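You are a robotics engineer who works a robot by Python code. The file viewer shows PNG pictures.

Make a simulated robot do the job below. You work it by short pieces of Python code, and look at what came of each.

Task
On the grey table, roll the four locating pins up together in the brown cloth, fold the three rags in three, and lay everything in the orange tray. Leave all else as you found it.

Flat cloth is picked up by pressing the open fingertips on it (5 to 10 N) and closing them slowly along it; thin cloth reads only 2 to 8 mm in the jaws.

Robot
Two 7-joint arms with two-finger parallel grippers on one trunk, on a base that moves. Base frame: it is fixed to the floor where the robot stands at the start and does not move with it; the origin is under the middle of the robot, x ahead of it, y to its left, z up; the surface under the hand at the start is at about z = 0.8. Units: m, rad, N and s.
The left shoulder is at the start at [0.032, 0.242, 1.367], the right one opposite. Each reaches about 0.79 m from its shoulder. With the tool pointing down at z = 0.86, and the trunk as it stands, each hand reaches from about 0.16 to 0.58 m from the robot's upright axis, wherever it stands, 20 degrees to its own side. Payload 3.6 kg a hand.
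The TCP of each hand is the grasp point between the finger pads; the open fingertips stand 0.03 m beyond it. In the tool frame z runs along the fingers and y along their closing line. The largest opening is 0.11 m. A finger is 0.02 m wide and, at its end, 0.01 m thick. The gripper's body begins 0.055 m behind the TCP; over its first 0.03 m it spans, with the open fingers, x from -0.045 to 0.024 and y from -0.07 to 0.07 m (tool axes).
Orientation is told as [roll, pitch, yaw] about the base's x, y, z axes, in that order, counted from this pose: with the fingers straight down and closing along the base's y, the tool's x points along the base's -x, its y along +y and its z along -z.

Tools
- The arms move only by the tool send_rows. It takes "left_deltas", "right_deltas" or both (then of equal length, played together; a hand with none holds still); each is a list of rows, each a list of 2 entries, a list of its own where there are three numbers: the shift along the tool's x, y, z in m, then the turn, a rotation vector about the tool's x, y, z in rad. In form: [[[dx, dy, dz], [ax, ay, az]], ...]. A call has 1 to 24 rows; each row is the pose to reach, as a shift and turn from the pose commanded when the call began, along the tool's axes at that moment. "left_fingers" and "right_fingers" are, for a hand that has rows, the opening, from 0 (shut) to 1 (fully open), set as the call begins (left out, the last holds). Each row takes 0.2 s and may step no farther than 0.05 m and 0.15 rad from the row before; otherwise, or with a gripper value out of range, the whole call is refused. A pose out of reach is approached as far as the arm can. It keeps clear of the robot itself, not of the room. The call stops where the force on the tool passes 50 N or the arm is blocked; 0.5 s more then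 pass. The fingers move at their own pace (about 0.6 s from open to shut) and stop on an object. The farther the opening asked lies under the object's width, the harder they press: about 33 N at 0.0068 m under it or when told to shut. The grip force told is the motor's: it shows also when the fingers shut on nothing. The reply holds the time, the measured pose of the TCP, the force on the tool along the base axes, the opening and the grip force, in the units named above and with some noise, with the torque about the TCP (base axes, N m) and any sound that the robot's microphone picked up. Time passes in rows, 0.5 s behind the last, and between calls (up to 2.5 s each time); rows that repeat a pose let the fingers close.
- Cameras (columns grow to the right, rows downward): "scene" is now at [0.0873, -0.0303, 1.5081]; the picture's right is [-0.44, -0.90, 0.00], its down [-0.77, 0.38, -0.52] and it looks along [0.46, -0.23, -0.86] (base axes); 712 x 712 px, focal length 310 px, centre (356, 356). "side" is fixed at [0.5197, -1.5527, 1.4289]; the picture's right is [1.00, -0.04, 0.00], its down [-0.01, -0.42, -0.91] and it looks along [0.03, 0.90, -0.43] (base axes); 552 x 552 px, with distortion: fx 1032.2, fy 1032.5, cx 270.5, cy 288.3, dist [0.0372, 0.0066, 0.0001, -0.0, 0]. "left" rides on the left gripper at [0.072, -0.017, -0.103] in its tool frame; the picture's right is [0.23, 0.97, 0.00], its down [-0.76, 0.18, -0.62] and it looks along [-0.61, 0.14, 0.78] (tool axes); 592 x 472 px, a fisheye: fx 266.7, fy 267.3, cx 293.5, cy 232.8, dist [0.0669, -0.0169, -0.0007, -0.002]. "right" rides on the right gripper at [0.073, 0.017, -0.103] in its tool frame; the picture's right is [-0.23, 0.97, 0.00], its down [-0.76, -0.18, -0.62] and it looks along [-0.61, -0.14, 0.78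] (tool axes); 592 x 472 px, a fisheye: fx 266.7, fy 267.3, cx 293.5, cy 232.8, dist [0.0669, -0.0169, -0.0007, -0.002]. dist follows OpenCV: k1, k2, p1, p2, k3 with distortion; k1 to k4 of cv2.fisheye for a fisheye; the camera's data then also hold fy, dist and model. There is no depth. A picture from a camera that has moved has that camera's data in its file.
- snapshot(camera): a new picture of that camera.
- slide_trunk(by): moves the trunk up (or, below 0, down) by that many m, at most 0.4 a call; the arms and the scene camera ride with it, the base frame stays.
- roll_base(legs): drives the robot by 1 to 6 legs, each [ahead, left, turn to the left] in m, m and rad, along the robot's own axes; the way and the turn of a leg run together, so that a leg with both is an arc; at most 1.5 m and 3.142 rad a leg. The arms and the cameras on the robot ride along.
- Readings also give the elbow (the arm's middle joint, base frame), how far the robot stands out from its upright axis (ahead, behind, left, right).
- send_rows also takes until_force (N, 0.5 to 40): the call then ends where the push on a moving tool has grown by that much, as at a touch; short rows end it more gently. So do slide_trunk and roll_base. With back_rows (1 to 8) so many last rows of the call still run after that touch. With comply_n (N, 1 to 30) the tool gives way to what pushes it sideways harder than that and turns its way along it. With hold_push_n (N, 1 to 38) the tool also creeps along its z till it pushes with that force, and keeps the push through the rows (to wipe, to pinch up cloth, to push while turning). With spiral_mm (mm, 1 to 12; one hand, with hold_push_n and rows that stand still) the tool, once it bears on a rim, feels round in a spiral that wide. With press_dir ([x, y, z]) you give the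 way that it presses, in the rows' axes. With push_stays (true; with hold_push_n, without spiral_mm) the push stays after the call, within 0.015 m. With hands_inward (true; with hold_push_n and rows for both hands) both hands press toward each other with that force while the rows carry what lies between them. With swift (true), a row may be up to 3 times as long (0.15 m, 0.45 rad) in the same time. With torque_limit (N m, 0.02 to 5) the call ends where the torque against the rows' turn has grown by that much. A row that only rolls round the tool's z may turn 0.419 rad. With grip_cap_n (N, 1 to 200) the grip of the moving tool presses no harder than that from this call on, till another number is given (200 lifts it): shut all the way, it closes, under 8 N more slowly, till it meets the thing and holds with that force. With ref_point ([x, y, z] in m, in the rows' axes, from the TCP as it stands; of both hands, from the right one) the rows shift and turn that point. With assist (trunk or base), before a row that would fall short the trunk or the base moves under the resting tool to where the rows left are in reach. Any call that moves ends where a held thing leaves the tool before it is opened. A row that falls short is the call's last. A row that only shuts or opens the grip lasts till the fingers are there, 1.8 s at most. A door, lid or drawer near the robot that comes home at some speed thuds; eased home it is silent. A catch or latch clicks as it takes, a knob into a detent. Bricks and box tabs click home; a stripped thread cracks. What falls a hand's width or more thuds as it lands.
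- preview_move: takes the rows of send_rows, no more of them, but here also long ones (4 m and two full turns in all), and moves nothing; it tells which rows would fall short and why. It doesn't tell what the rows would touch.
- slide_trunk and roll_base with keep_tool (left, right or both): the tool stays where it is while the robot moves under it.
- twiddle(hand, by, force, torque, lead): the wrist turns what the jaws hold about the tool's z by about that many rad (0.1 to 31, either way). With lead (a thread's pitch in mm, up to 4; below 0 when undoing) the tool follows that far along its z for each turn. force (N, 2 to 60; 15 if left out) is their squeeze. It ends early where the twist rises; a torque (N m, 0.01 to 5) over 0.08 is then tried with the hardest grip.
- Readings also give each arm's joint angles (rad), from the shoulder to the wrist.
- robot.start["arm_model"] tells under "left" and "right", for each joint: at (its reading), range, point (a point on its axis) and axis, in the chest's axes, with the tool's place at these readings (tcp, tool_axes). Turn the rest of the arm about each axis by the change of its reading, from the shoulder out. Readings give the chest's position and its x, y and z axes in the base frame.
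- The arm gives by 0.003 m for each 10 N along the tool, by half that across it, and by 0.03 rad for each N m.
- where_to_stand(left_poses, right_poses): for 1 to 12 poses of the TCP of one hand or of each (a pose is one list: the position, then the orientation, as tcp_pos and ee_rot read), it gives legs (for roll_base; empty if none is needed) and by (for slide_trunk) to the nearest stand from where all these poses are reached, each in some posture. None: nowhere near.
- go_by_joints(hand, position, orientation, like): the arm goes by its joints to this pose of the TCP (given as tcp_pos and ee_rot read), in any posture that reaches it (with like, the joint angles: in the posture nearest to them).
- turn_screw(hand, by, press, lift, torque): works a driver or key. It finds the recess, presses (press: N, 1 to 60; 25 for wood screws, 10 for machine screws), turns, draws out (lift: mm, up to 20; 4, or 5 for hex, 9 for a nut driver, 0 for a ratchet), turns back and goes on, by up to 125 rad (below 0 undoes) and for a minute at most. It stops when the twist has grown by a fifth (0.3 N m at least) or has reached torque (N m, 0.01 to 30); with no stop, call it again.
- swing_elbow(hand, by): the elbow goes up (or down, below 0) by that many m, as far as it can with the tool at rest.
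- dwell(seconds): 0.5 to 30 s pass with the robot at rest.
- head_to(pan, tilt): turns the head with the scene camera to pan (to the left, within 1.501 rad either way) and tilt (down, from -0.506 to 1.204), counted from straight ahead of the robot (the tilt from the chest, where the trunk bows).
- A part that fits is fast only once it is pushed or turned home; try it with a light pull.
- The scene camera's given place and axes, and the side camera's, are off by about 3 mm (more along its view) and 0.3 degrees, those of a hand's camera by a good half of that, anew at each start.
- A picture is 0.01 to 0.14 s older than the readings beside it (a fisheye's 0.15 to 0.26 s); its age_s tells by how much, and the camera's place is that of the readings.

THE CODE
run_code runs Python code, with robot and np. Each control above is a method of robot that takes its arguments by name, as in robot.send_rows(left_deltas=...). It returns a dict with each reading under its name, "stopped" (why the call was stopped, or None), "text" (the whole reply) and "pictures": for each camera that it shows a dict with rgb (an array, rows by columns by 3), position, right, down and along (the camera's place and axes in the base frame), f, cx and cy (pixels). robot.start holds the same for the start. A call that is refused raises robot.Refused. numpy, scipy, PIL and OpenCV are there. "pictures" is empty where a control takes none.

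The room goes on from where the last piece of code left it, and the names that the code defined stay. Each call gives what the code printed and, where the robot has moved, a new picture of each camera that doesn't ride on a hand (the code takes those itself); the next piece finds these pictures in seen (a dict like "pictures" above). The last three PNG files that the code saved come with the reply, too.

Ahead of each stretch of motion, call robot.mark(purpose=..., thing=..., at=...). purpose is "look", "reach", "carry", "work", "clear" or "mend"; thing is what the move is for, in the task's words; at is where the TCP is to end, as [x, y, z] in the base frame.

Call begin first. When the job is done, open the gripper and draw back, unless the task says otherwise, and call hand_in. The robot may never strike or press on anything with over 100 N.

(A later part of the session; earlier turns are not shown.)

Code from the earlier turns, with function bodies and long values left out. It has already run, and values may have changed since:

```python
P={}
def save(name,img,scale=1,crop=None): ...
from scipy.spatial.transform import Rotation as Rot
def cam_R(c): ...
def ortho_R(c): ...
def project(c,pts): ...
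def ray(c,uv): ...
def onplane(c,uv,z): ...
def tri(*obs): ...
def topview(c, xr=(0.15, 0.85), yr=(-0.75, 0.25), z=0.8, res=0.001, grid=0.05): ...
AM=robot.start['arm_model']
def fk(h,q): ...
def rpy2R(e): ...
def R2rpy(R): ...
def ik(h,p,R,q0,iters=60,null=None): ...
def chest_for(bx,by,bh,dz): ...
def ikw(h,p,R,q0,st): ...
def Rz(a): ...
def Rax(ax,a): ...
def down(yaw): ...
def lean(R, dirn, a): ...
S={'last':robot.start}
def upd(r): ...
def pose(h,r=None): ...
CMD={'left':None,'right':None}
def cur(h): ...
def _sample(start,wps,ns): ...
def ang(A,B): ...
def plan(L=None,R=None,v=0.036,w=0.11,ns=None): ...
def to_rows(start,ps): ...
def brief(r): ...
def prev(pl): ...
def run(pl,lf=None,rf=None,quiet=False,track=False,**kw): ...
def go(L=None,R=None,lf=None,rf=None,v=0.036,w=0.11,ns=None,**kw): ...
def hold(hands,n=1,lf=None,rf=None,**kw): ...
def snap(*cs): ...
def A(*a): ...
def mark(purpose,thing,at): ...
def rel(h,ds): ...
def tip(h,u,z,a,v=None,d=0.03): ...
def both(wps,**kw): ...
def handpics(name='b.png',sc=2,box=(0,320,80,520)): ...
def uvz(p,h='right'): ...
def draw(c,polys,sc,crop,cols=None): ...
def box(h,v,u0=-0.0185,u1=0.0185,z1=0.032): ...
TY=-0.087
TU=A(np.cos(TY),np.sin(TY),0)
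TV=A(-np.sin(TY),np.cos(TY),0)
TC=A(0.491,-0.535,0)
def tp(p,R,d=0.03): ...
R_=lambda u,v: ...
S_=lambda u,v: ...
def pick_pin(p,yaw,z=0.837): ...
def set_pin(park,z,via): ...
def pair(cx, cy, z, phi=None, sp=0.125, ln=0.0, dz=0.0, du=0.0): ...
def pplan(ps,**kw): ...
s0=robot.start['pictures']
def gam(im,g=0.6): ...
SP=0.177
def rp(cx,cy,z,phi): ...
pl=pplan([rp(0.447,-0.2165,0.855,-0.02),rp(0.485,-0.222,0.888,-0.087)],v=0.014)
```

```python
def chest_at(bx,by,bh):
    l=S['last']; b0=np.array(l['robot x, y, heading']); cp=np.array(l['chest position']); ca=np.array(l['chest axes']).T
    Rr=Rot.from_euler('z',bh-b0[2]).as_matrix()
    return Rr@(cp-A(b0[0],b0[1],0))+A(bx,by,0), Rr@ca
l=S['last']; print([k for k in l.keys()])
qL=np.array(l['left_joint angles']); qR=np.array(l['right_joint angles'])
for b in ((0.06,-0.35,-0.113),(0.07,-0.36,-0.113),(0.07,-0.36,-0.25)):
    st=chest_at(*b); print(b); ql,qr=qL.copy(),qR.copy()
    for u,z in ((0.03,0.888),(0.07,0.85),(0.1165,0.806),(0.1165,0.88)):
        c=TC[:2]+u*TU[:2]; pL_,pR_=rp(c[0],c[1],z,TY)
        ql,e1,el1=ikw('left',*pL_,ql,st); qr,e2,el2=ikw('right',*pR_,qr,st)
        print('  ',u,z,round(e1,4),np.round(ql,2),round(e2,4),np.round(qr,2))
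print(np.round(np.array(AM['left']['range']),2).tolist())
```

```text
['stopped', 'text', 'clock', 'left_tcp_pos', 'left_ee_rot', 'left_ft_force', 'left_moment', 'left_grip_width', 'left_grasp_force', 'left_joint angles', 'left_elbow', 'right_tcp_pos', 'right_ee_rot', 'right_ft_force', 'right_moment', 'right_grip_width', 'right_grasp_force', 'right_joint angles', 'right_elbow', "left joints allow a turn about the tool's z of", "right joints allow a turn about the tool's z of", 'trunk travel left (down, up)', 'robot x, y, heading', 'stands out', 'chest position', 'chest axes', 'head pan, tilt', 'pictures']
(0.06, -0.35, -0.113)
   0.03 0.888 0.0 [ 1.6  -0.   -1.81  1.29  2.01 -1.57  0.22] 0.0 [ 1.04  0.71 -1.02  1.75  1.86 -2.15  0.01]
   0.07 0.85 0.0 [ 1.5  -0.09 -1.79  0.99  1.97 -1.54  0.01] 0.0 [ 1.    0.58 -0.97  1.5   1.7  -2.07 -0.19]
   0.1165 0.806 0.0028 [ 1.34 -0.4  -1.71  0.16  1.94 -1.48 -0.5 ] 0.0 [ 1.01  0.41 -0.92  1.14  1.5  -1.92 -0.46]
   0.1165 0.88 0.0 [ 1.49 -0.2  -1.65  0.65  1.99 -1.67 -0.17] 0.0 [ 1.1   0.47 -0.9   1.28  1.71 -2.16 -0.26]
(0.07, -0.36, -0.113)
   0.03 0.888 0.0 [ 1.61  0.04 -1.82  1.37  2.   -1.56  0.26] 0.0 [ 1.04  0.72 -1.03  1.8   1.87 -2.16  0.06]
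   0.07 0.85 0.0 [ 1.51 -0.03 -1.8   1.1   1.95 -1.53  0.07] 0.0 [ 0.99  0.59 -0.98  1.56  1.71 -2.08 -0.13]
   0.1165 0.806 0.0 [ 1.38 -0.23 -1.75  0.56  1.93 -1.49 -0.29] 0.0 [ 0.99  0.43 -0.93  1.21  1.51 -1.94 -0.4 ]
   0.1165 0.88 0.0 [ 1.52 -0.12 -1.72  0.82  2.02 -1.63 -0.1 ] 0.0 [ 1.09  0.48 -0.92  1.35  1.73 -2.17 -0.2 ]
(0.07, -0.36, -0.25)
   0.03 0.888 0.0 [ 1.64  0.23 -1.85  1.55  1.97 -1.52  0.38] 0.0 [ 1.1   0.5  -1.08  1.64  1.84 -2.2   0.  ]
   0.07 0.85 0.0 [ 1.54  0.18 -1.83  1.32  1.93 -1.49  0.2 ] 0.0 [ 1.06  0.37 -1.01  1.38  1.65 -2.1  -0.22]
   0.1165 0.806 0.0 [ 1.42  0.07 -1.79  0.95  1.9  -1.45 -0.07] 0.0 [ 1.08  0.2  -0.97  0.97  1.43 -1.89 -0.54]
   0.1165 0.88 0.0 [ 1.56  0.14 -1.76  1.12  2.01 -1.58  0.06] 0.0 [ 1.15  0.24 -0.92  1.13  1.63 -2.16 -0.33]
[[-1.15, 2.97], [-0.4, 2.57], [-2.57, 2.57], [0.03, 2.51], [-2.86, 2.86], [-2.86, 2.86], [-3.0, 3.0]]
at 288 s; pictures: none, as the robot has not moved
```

```python
mark('carry','roll of pins',A(0.50,-0.525,0.918))
r=upd(robot.roll_base(legs=[[0.063,-0.146,-0.137]])); CMD['left']=CMD['right']=None
print(brief(r)); print(r['robot x, y, heading'])
snap('left','right','side','scene')
handpics('b.png',sc=1.6,box=(0,472,0,592))
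save('a.png',topview(P['scene'],(0.28,0.72),(-0.78,-0.28),0.838,0.0005,0.05),1)
```

```text
t=298.6 stop=None
 l p=[0.5337, -0.3542, 0.9171] rpy=[-0.005 -0.005 -1.796] F=[-0.2 -2.4 -3.6] w=0.0039 g=32.7 q=[ 1.64  0.54 -1.85  1.79  1.91 -1.52  0.18] el=[ 0.49 -0.08  1.19]
 r p=[0.494, -0.5271, 0.918] rpy=[ 0.004 -0.004  1.346] F=[ 0.2  2.7 -3.4] w=0.0037 g=33.5 q=[ 1.15  0.32 -1.21  1.67  1.85 -2.2   0.39] el=[ 0.31 -0.75  1.07]
[0.0666, -0.3533, -0.252]
at 299 s; pictures: scene, side, b.png, a.png
```

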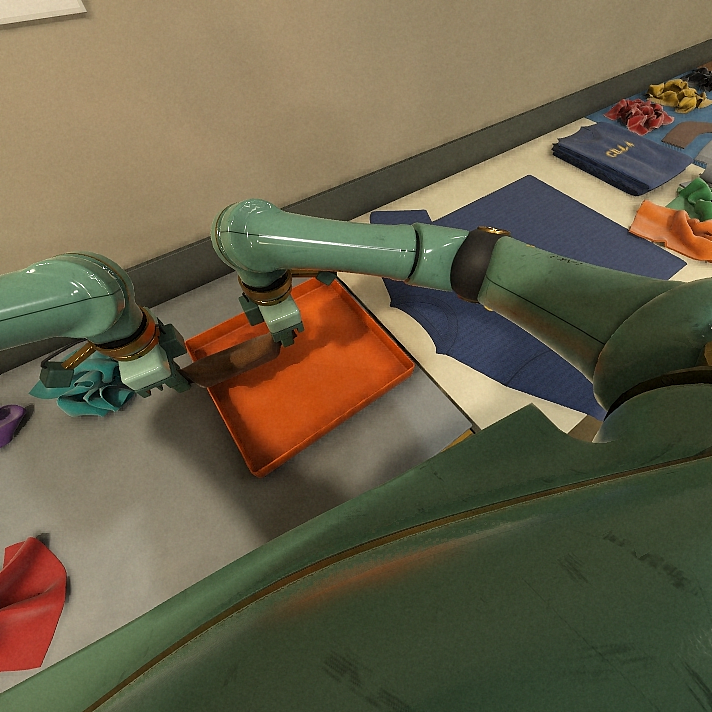

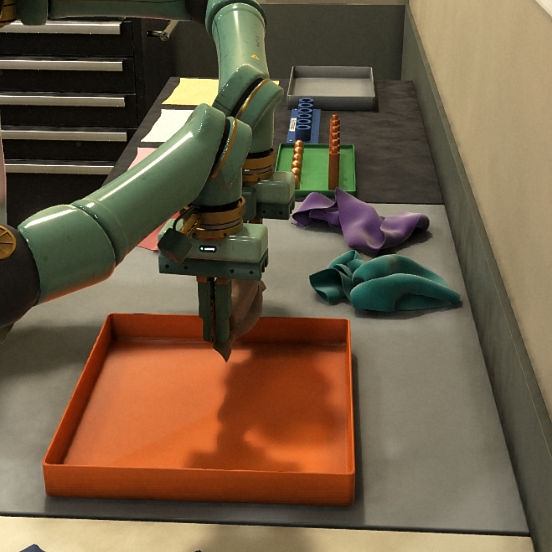

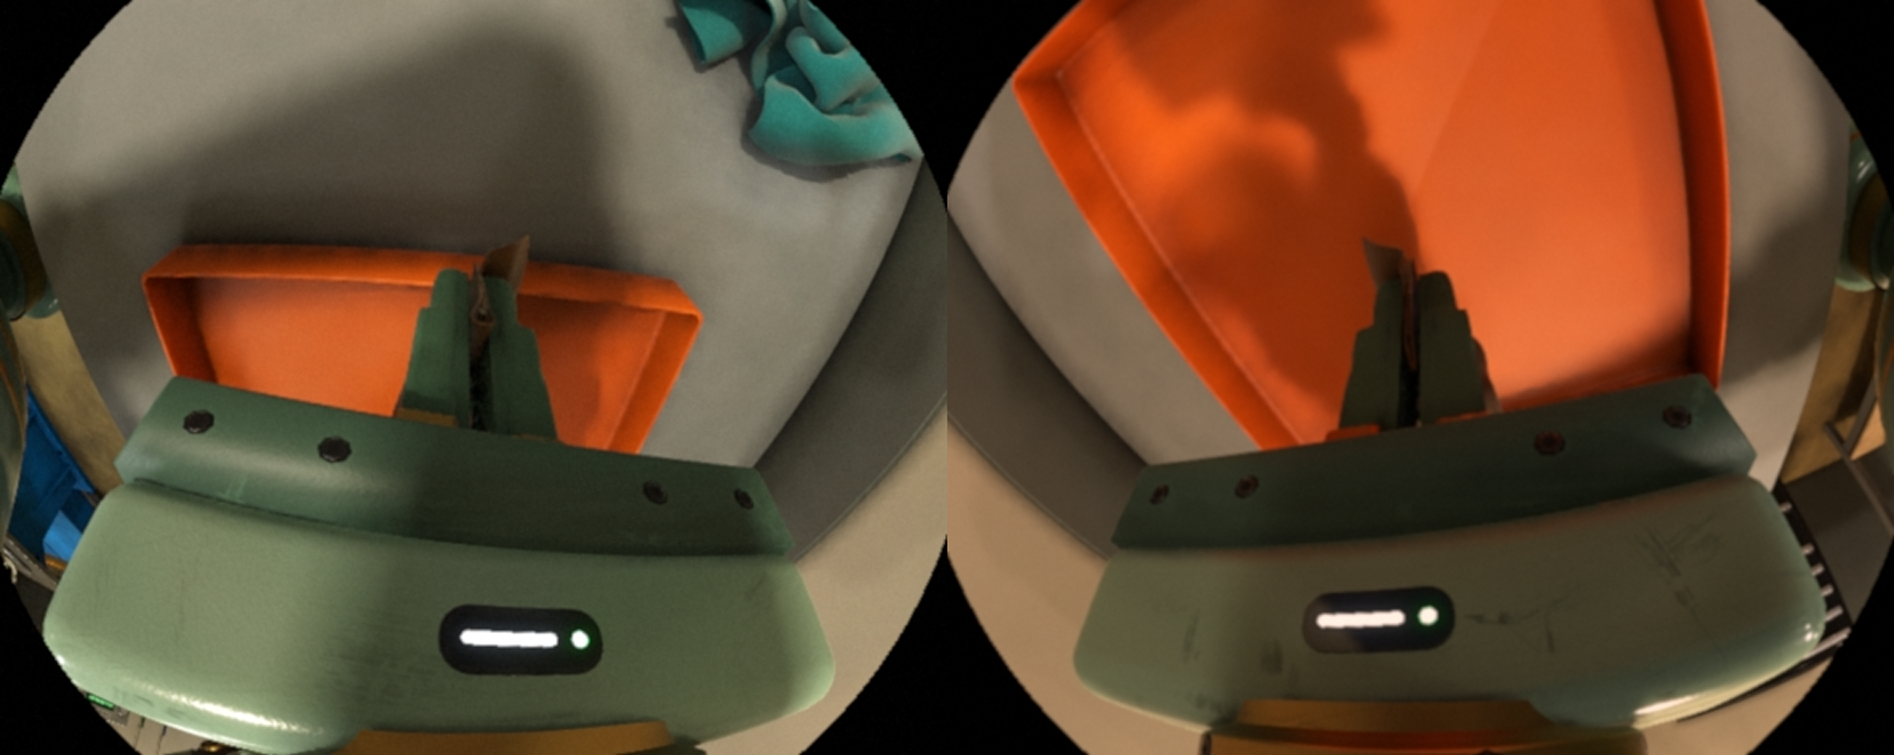

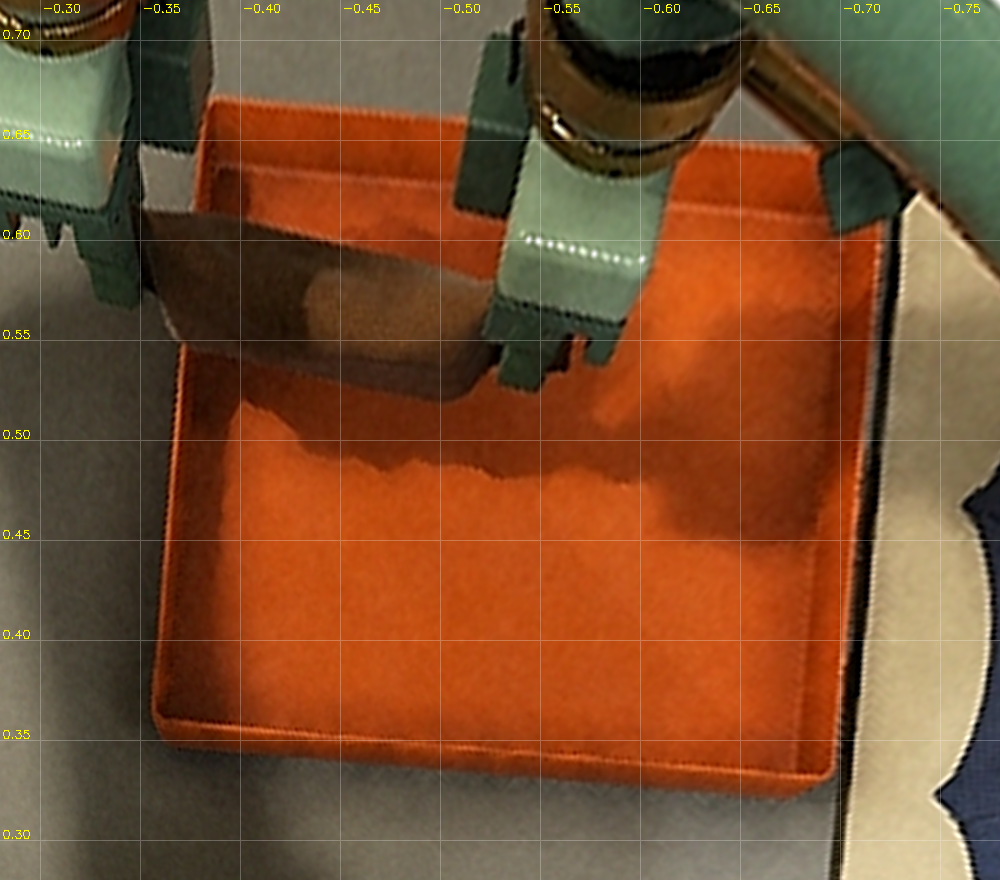

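```python
def tr(u,v,z,ln=0,sp=None,dz=-0.0007):
    c=TC[:2]+u*TU[:2]+v*TV[:2]; return pair(c[0],c[1],z,TY,sp=SP if sp is None else sp,ln=ln,dz=dz)
w1=[rp(0.526,-0.50,0.886,-0.14),tr(0.050,0,0.868),tr(0.060,0,0.836)]
w2=[tr(0.072,0,0.822,-3),tr(0.092,0,0.813,-8),tr(0.116,0,0.809,-15)]
rr=prev(pplan(w1+w2,v=0.025)); print(rr['text'][:600])
pl=pplan(w1,v=0.018)
mark('carry','roll of pins',w2[-1][1][0])
r=run(pl)
snap('left','right','side','scene')
handpics('b.png',sc=1.6,box=(0,400,0,592))
save('c.png',P['side']['rgb'],6,crop=(200,290,370,430))
```

```text
preview n=11: left hand would fall short: row 11 (row 11: the arm is stretched; short by 0.005 m and 0.017 rad; the last pose is in reach with the trunk moved by -0.1 m; with assist the robot looks for a place from which the rows are in reach)
right hand would fall short: row 11 (row 11: the arm is stretched; short by 0.008 m and 0.035 rad; the last pose is in reach with the trunk moved by -0.15 m; with assist the robot looks for a place from which the rows are in reach)
left hand would fall short: row 11 (row 11: the arm is stretched; short by 0.005 m and 0.017 rad; the last pose is in reach with the trunk moved by -0.1 m; with assist the robot looks for a place from which the rows are in reach)
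right hand would fall short: row 11 (row 11: the arm is stretched; short by 0.008 m and 0.035 rad; the last pose is in reach with the trunk moved by -0.15 m; with assist the robot looks for a place from which the rows are in reach)
t=301.1 stop=None
 l p=[0.5586, -0.4523, 0.8653] rpy=[-0.002 -0.002 -1.662] F=[ 0.4 -3.  -3.6] w=0.0039 g=33.0 q=[ 1.51  0.18 -1.84  1.32  1.89 -1.47  0.19] el=[ 0.49 -0.19  1.15]
 r p=[0.5424, -0.6281, 0.8659] rpy=[-0.005  0.     1.484] F=[ 0.   3.3 -3.3] w=0.0037 g=32.8 q=[ 1.03  0.38 -1.03  1.39  1.61 -2.05 -0.24] el=[ 0.28 -0.76  1.05]
  left joints allow a turn about the tool's z of: [3.142, -3.142] | right joints allow a turn about the tool's z of: [3.142, -2.618] (wall 85s)
at 301 s; pictures: scene, side, b.png, c.png
```

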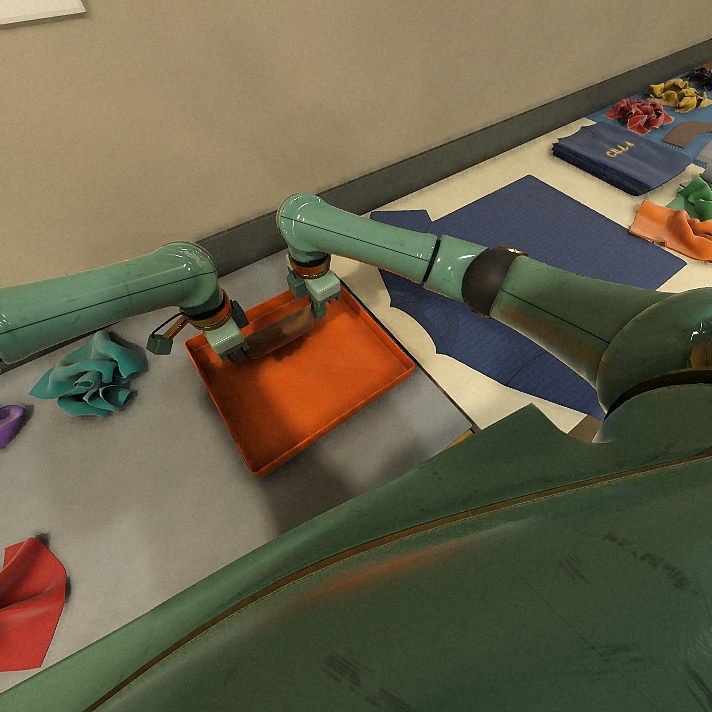

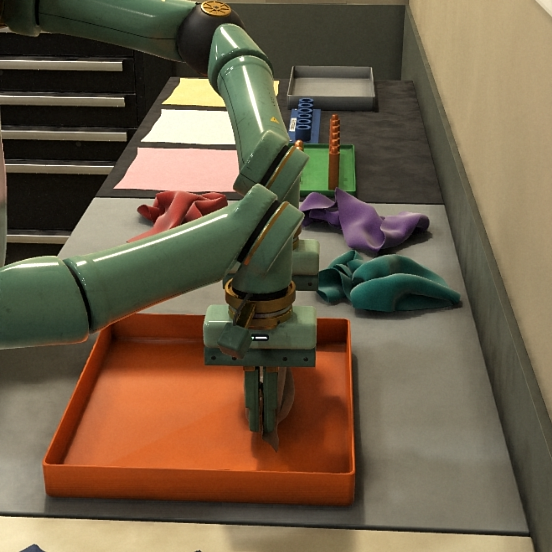

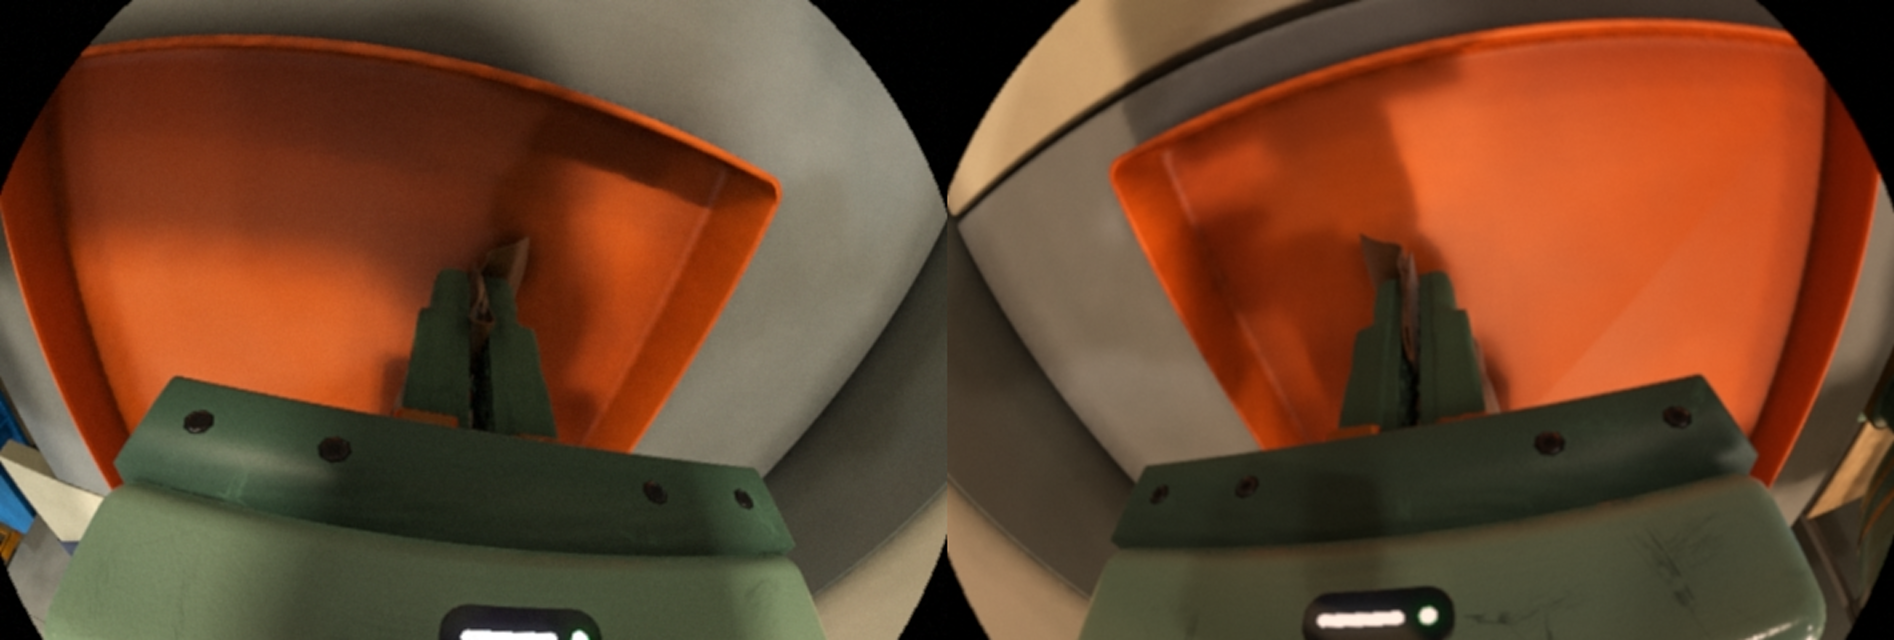

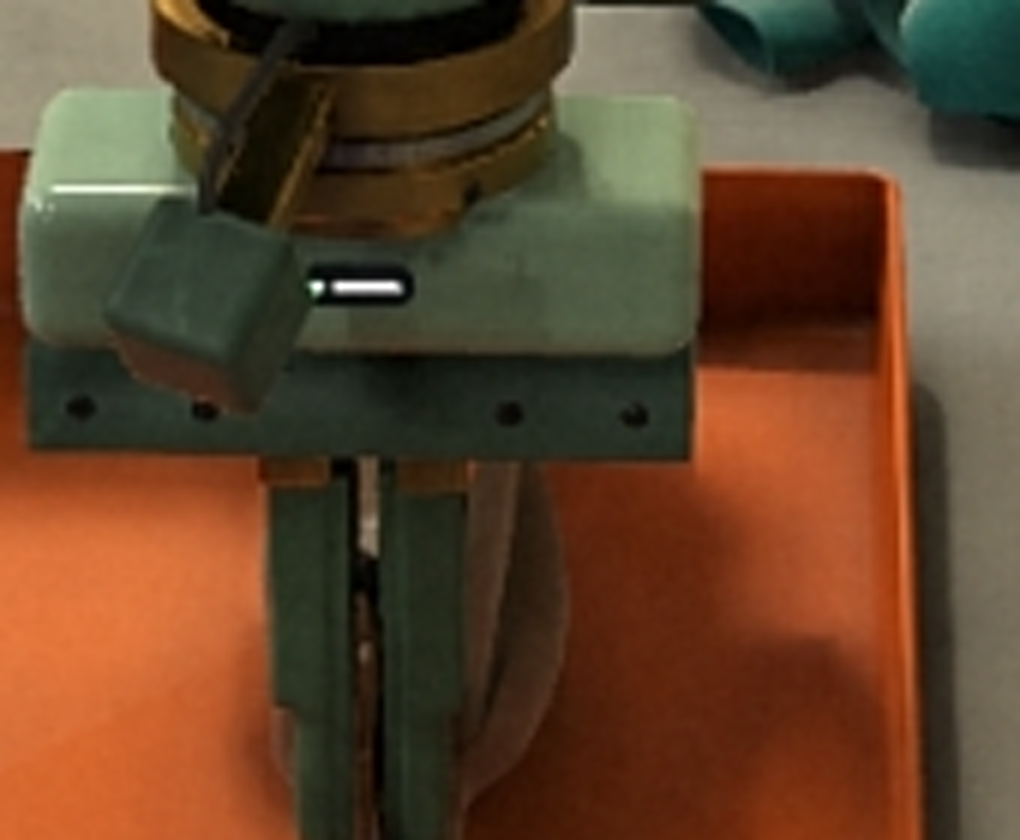

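```python
def tuv(p): d=np.array(p)[:2]-TC[:2]; return np.round([d@TU[:2],d@TV[:2]],4)
for h,pts_ in (('left',((724,172),(690,260),(610,445))),('right',((1165-947,152),(1200-947,235),(1305-947,438)))):
    print(h,[tuv(onplane(P[h],(a/1.6,b/1.6),0.804)) for a,b in pts_])
print('rim',tuv(onplane(P['left'],(778/1.6,190/1.6),0.838)),tuv(onplane(P['right'],((1113-947)/1.6,172/1.6),0.838)))
w2=[tr(0.070,0,0.822,-2),tr(0.088,0,0.813,-6),tr(0.114,0,0.8085,-11)]
pl=pplan(w2,v=0.010); rr=prev(pl)
save('c.png',P['side']['rgb'],8,crop=(220,350,340,470))
```

```text
left [array([0.152, 0.158]), array([0.155, 0.117]), array([ 0.168, -0.003])]
right [array([ 0.146, -0.165]), array([ 0.147, -0.126]), array([0.148, 0.001])]
rim [0.154 0.161] [ 0.147 -0.166]
preview n=8: every row is in reach
at 301 s; pictures: scene, side, c.png
```

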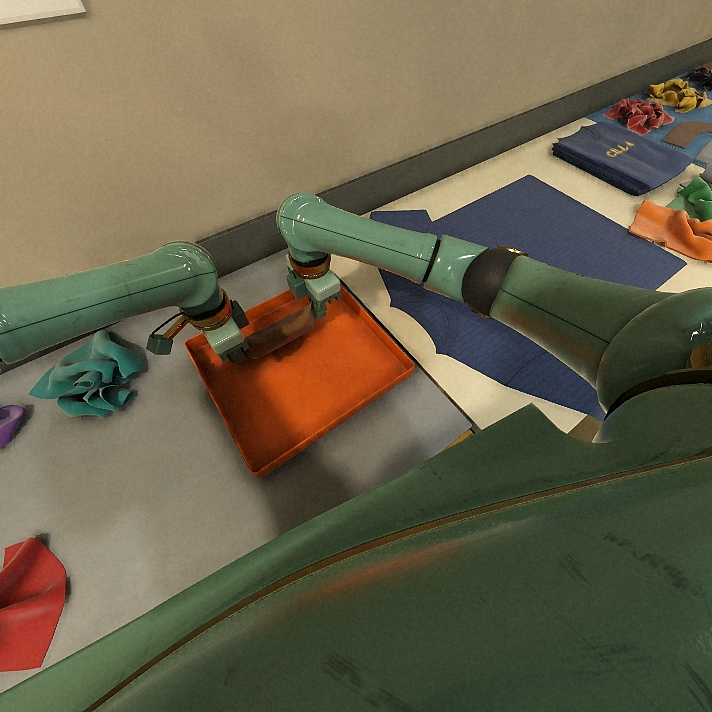

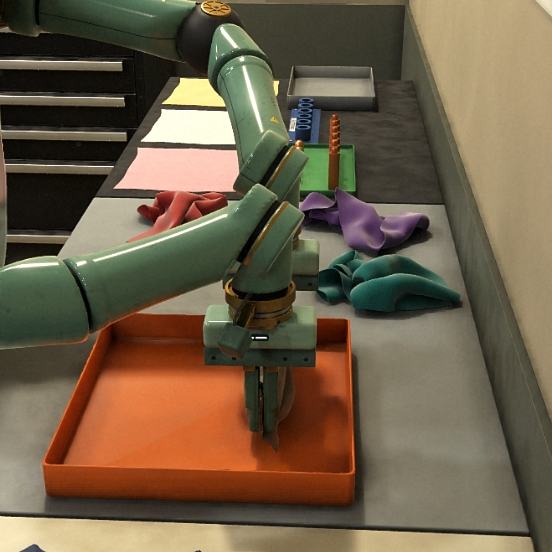

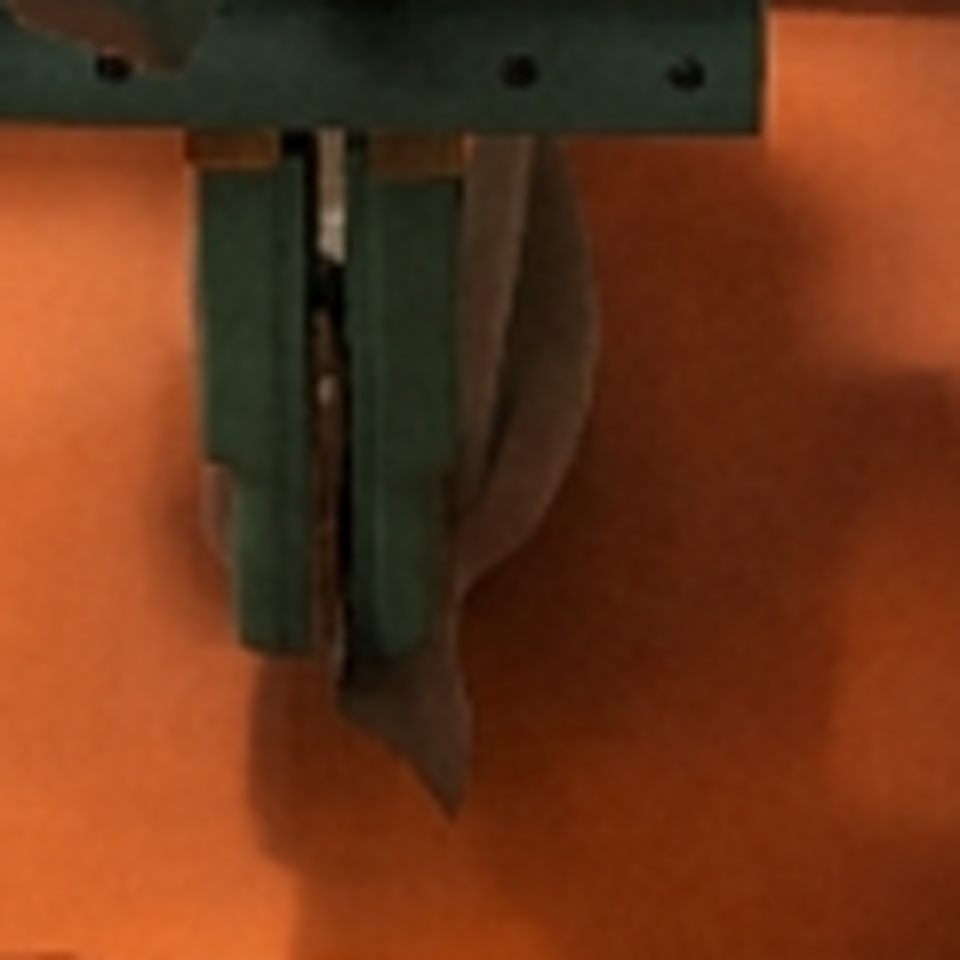

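```python
w2=[tr(0.069,0,0.823,-2),tr(0.086,0,0.816,-6),tr(0.106,0,0.812,-11),tr(0.110,0,0.8075,-12)]
pl=pplan(w2,v=0.009); rr=prev(pl)
r=run(pl)
snap('left','right','side','scene')
handpics('b.png',sc=2,box=(60,330,100,540))
save('c.png',P['side']['rgb'],8,crop=(250,350,370,470))
save('a.png',gam(P['scene']['rgb'],0.7),6,crop=(190,260,370,400))
```

```text
preview n=9: every row is in reach
t=303.5 stop=None
 l p=[0.6139, -0.4567, 0.8376] rpy=[-0.208 -0.001 -1.66 ] F=[-0.7 -0.7  2.5] w=0.0039 g=33.0 q=[ 1.37 -0.1  -1.69  0.49  2.15 -1.68 -0.32] el=[ 0.46 -0.27  1.12]
 r p=[0.5985, -0.6328, 0.8378] rpy=[0.209 0.004 1.485] F=[-0.6  1.8  0.3] w=0.0036 g=32.4 q=[ 1.28 -0.06 -1.02  0.32  1.54 -1.89 -0.8 ] el=[ 0.36 -0.64  1.11]
  left joints allow a turn about the tool's z of: [2.618, -3.491] | right joints allow a turn about the tool's z of: [3.84, -2.269] (wall 79s)
at 304 s; pictures: scene, side, b.png, c.png, a.png
```

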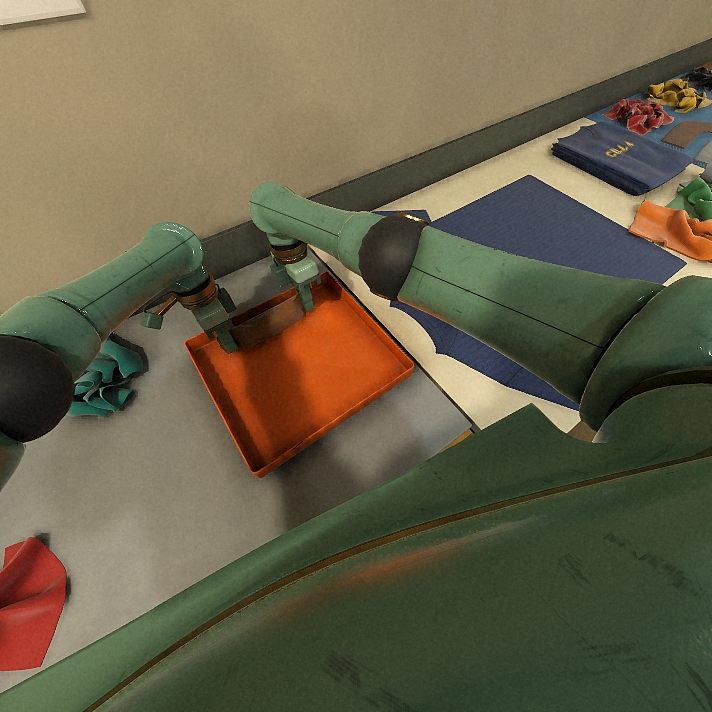

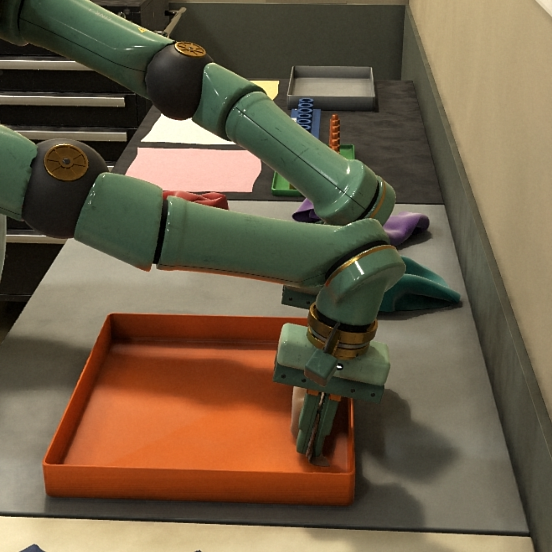

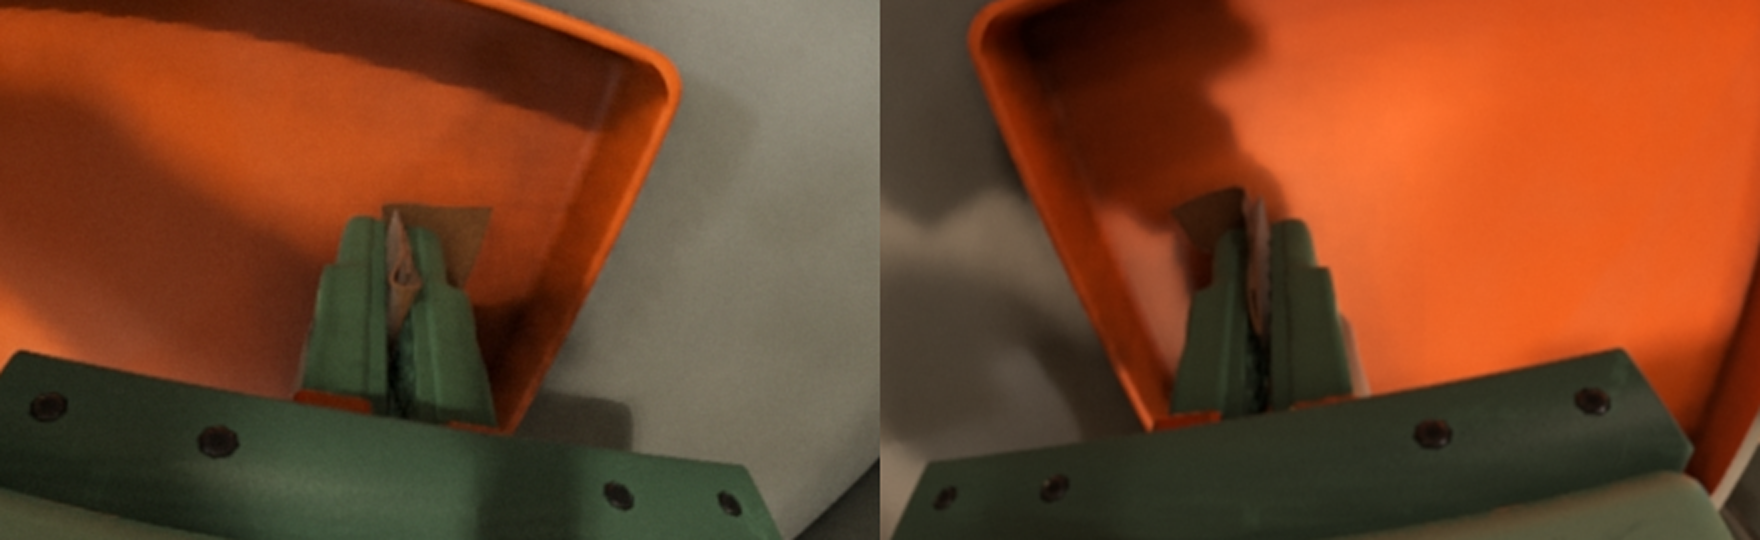

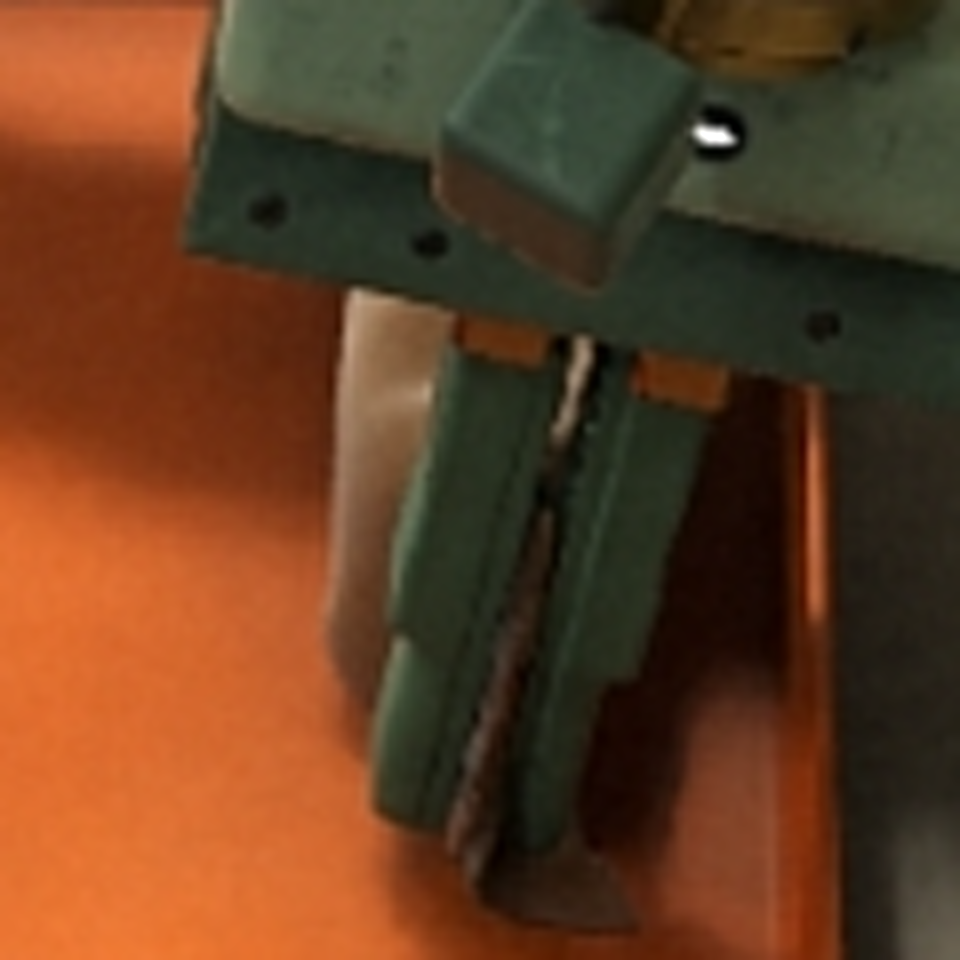

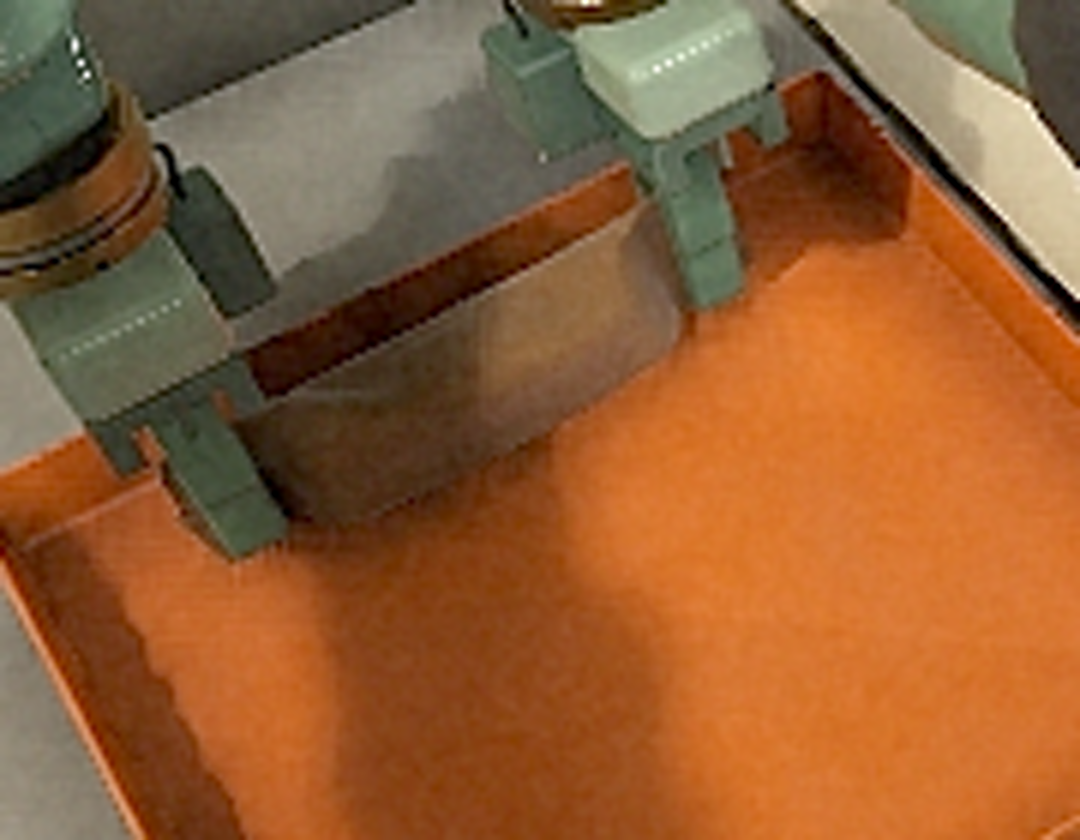

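```python
mark('clear','roll of pins',tr(0.095,0,0.885,0,sp=0.215)[1][0])
pl=pplan([tr(0.109,0,0.8105,-9),tr(0.109,0,0.8125,-7,sp=0.181),tr(0.110,0,0.835,-3,sp=0.20),tr(0.106,0,0.865,0,sp=0.212),tr(0.075,0,0.895,0,sp=0.215)],v=[0.01,0.01,0.012,0.02,0.03],ns=[1,2,2,2,2]); rr=prev(pl)
r=run(pl,lf=0.022,rf=0.022)
snap('left','right','side','scene')
handpics('b.png',sc=2,box=(60,330,100,540))
save('c.png',P['side']['rgb'],8,crop=(250,350,370,470))
save('a.png',gam(P['scene']['rgb'],0.7),6,crop=(190,260,370,400))
```

```text
preview n=10: every row is in reach
t=306.0 stop=None
 l p=[0.5745, -0.434, 0.9257] rpy=[ 0.005  0.002 -1.658] F=[0.4 0.6 0.1] w=0.0218 g=0.0 q=[ 1.63  0.26 -1.81  1.41  2.01 -1.56  0.21] el=[ 0.5  -0.16  1.19]
 r p=[0.5553, -0.6486, 0.926] rpy=[-0.002  0.003  1.485] F=[-0.3  0.1  0.2] w=0.0216 g=0.0 q=[ 1.15  0.41 -1.02  1.39  1.79 -2.2  -0.18] el=[ 0.3  -0.77  1.08]
  left joints allow a turn about the tool's z of: [3.316, -3.142] | right joints allow a turn about the tool's z of: [3.316, -2.793] (wall 51s)
at 306 s; pictures: scene, side, b.png, c.png, a.png
```

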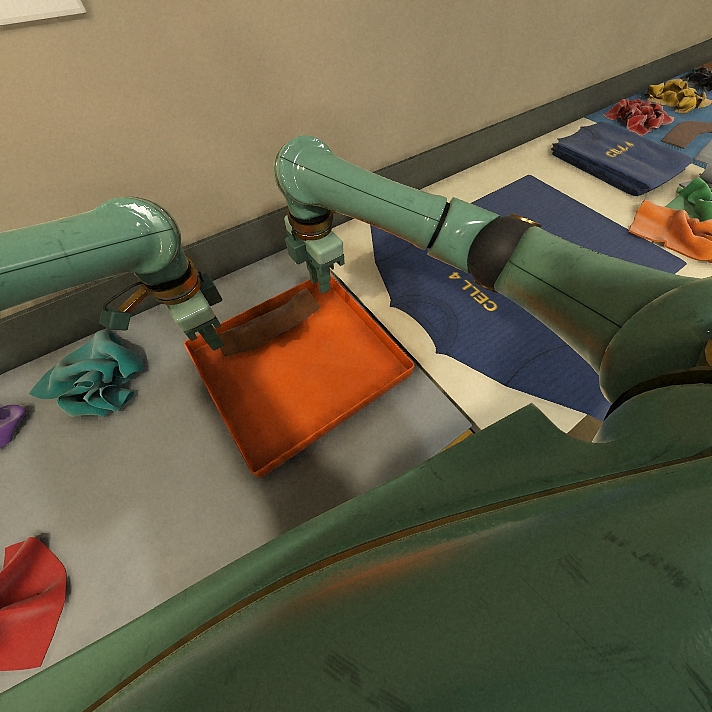

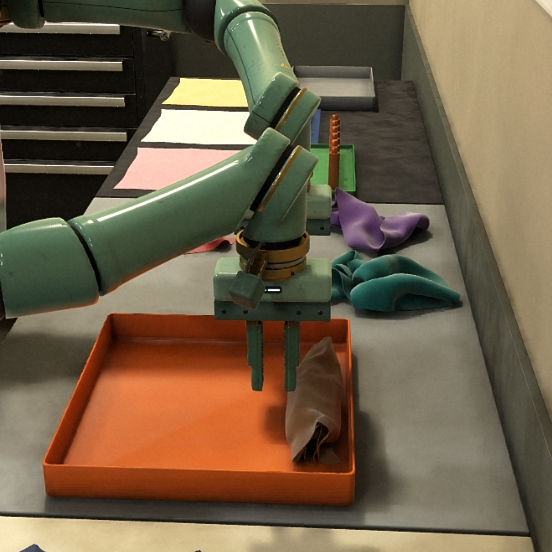

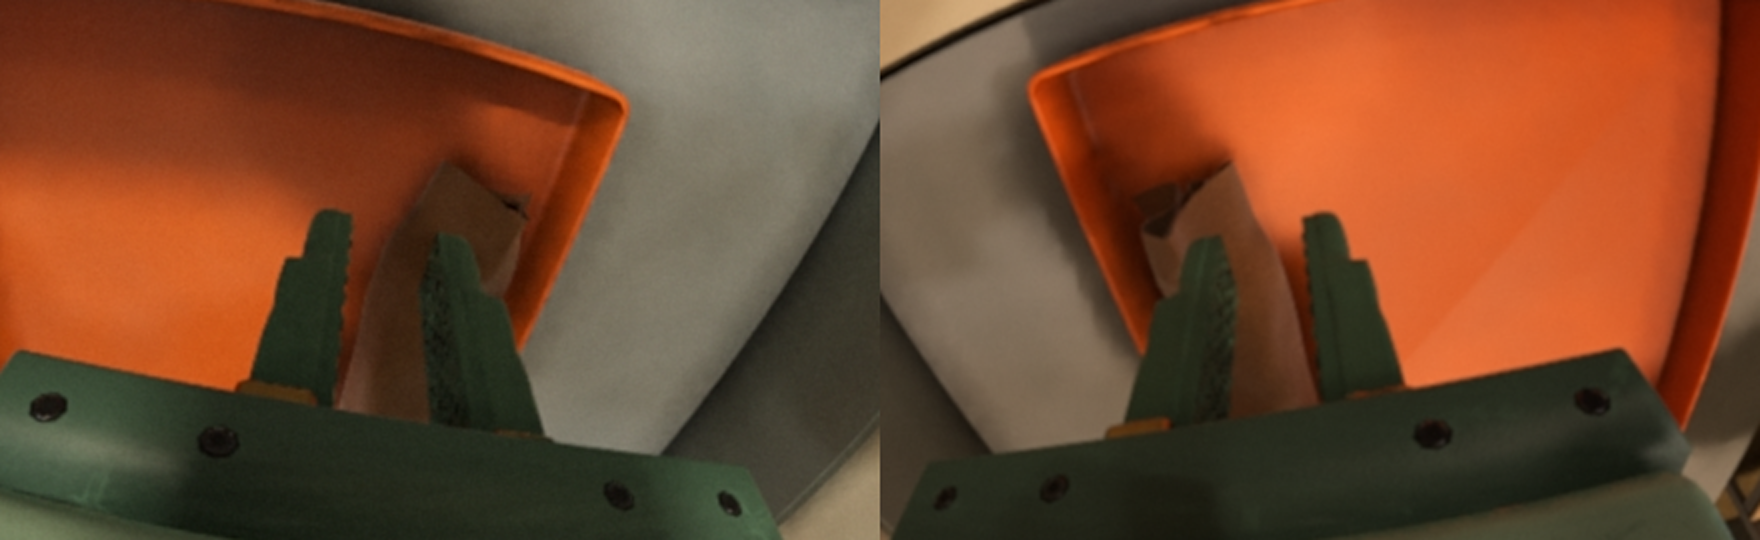

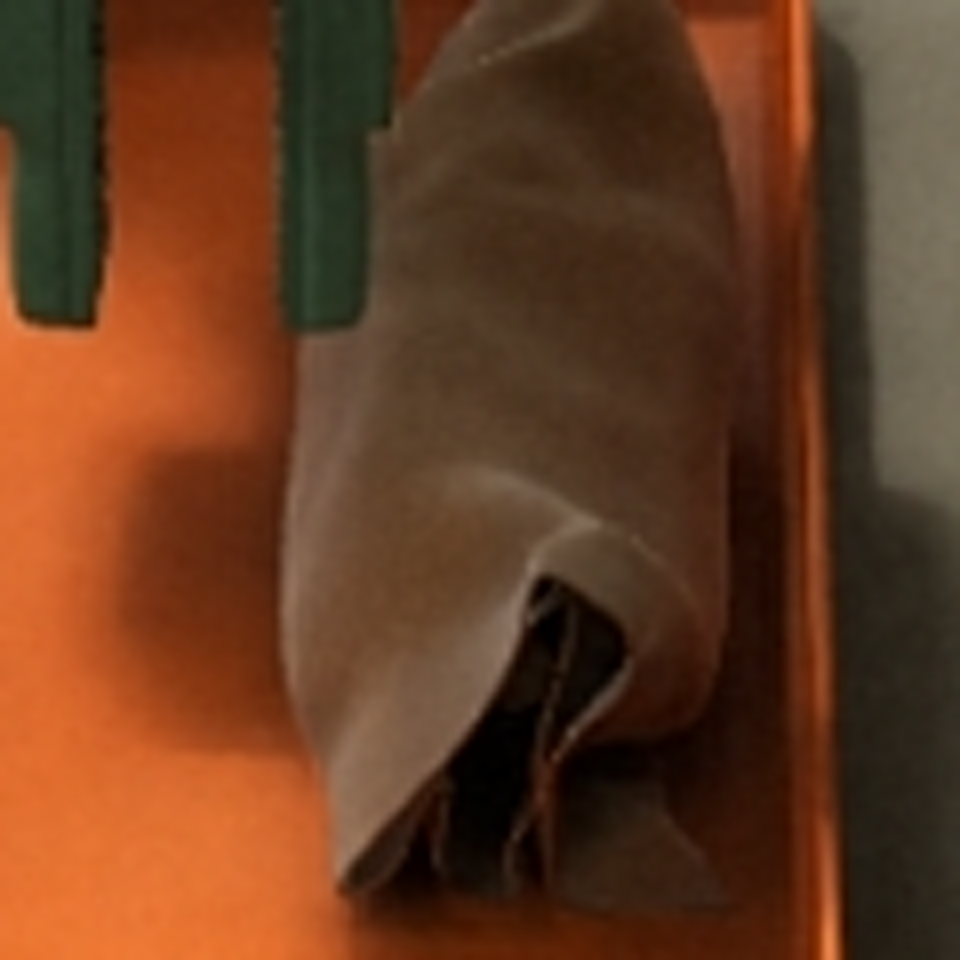

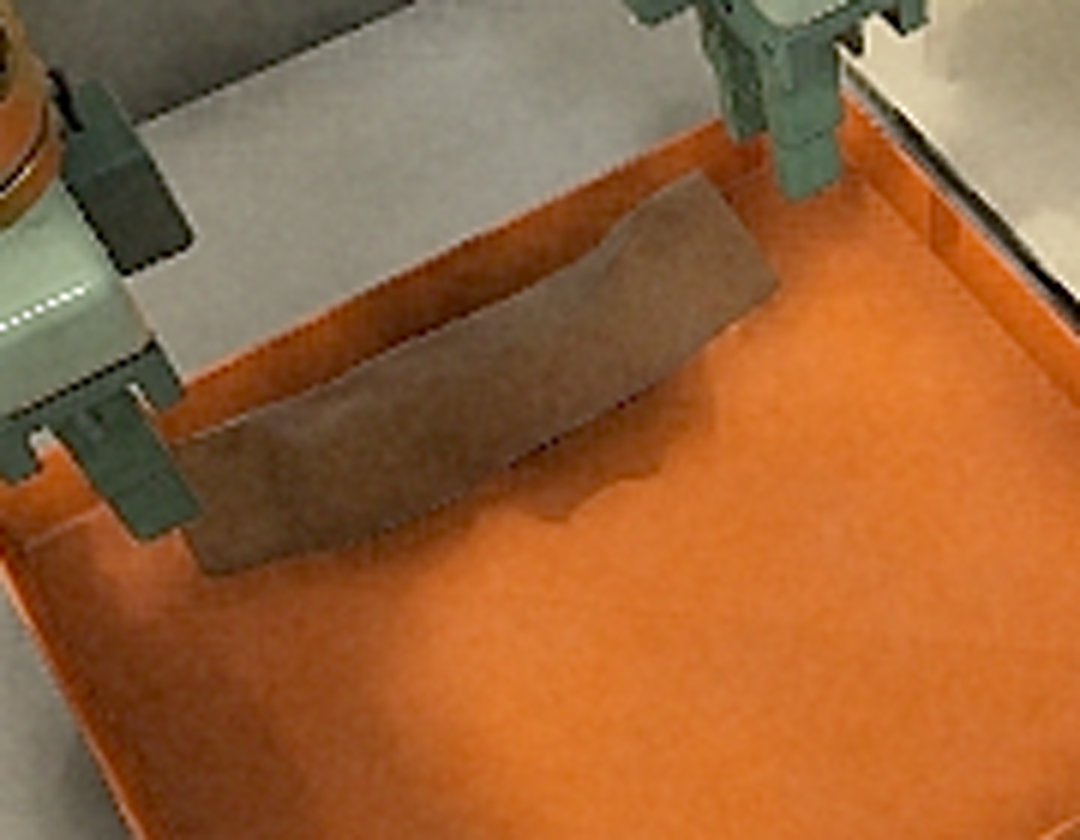

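```python
def drive(x,y,hd,**kw):
    b=np.array(S['last']['robot x, y, heading']); t=hd-b[2]; m=b[2]+t/2; d=np.array([x-b[0],y-b[1]])
    leg=[float(d@[np.cos(m),np.sin(m)]),float(d@[-np.sin(m),np.cos(m)]),float(t)]
    r=upd(robot.roll_base(legs=[leg],**kw)); CMD['left']=CMD['right']=None
    print(brief(r)); print('base',r['robot x, y, heading']); return r
mark('reach','red rag',A(0.34,-0.02,0.835))
r=drive(0.035,-0.13,-0.09)
snap('left','right','side','scene')
handpics('b.png',sc=1.6,box=(0,472,0,592))
save('a.png',topview(P['scene'],(0.25,0.90),(-0.40,0.22),0.80,0.0005,0.05),1)
```

```text
t=308.2 stop=None
 l p=[0.5476, -0.1286, 0.9247] rpy=[ 0.004  0.    -1.498] F=[0.3 0.5 0.1] w=0.0218 g=0.1 q=[ 1.63  0.26 -1.81  1.41  2.01 -1.56  0.21] el=[0.43 0.12 1.19]
 r p=[0.5633, -0.3435, 0.9261] rpy=[0.    0.003 1.646] F=[-0.3  0.1  0.2] w=0.0216 g=0.0 q=[ 1.16  0.41 -1.02  1.39  1.79 -2.2  -0.18] el=[ 0.33 -0.51  1.08]
base [0.0332, -0.1351, -0.092]
at 308 s; pictures: scene, side, b.png, a.png
```

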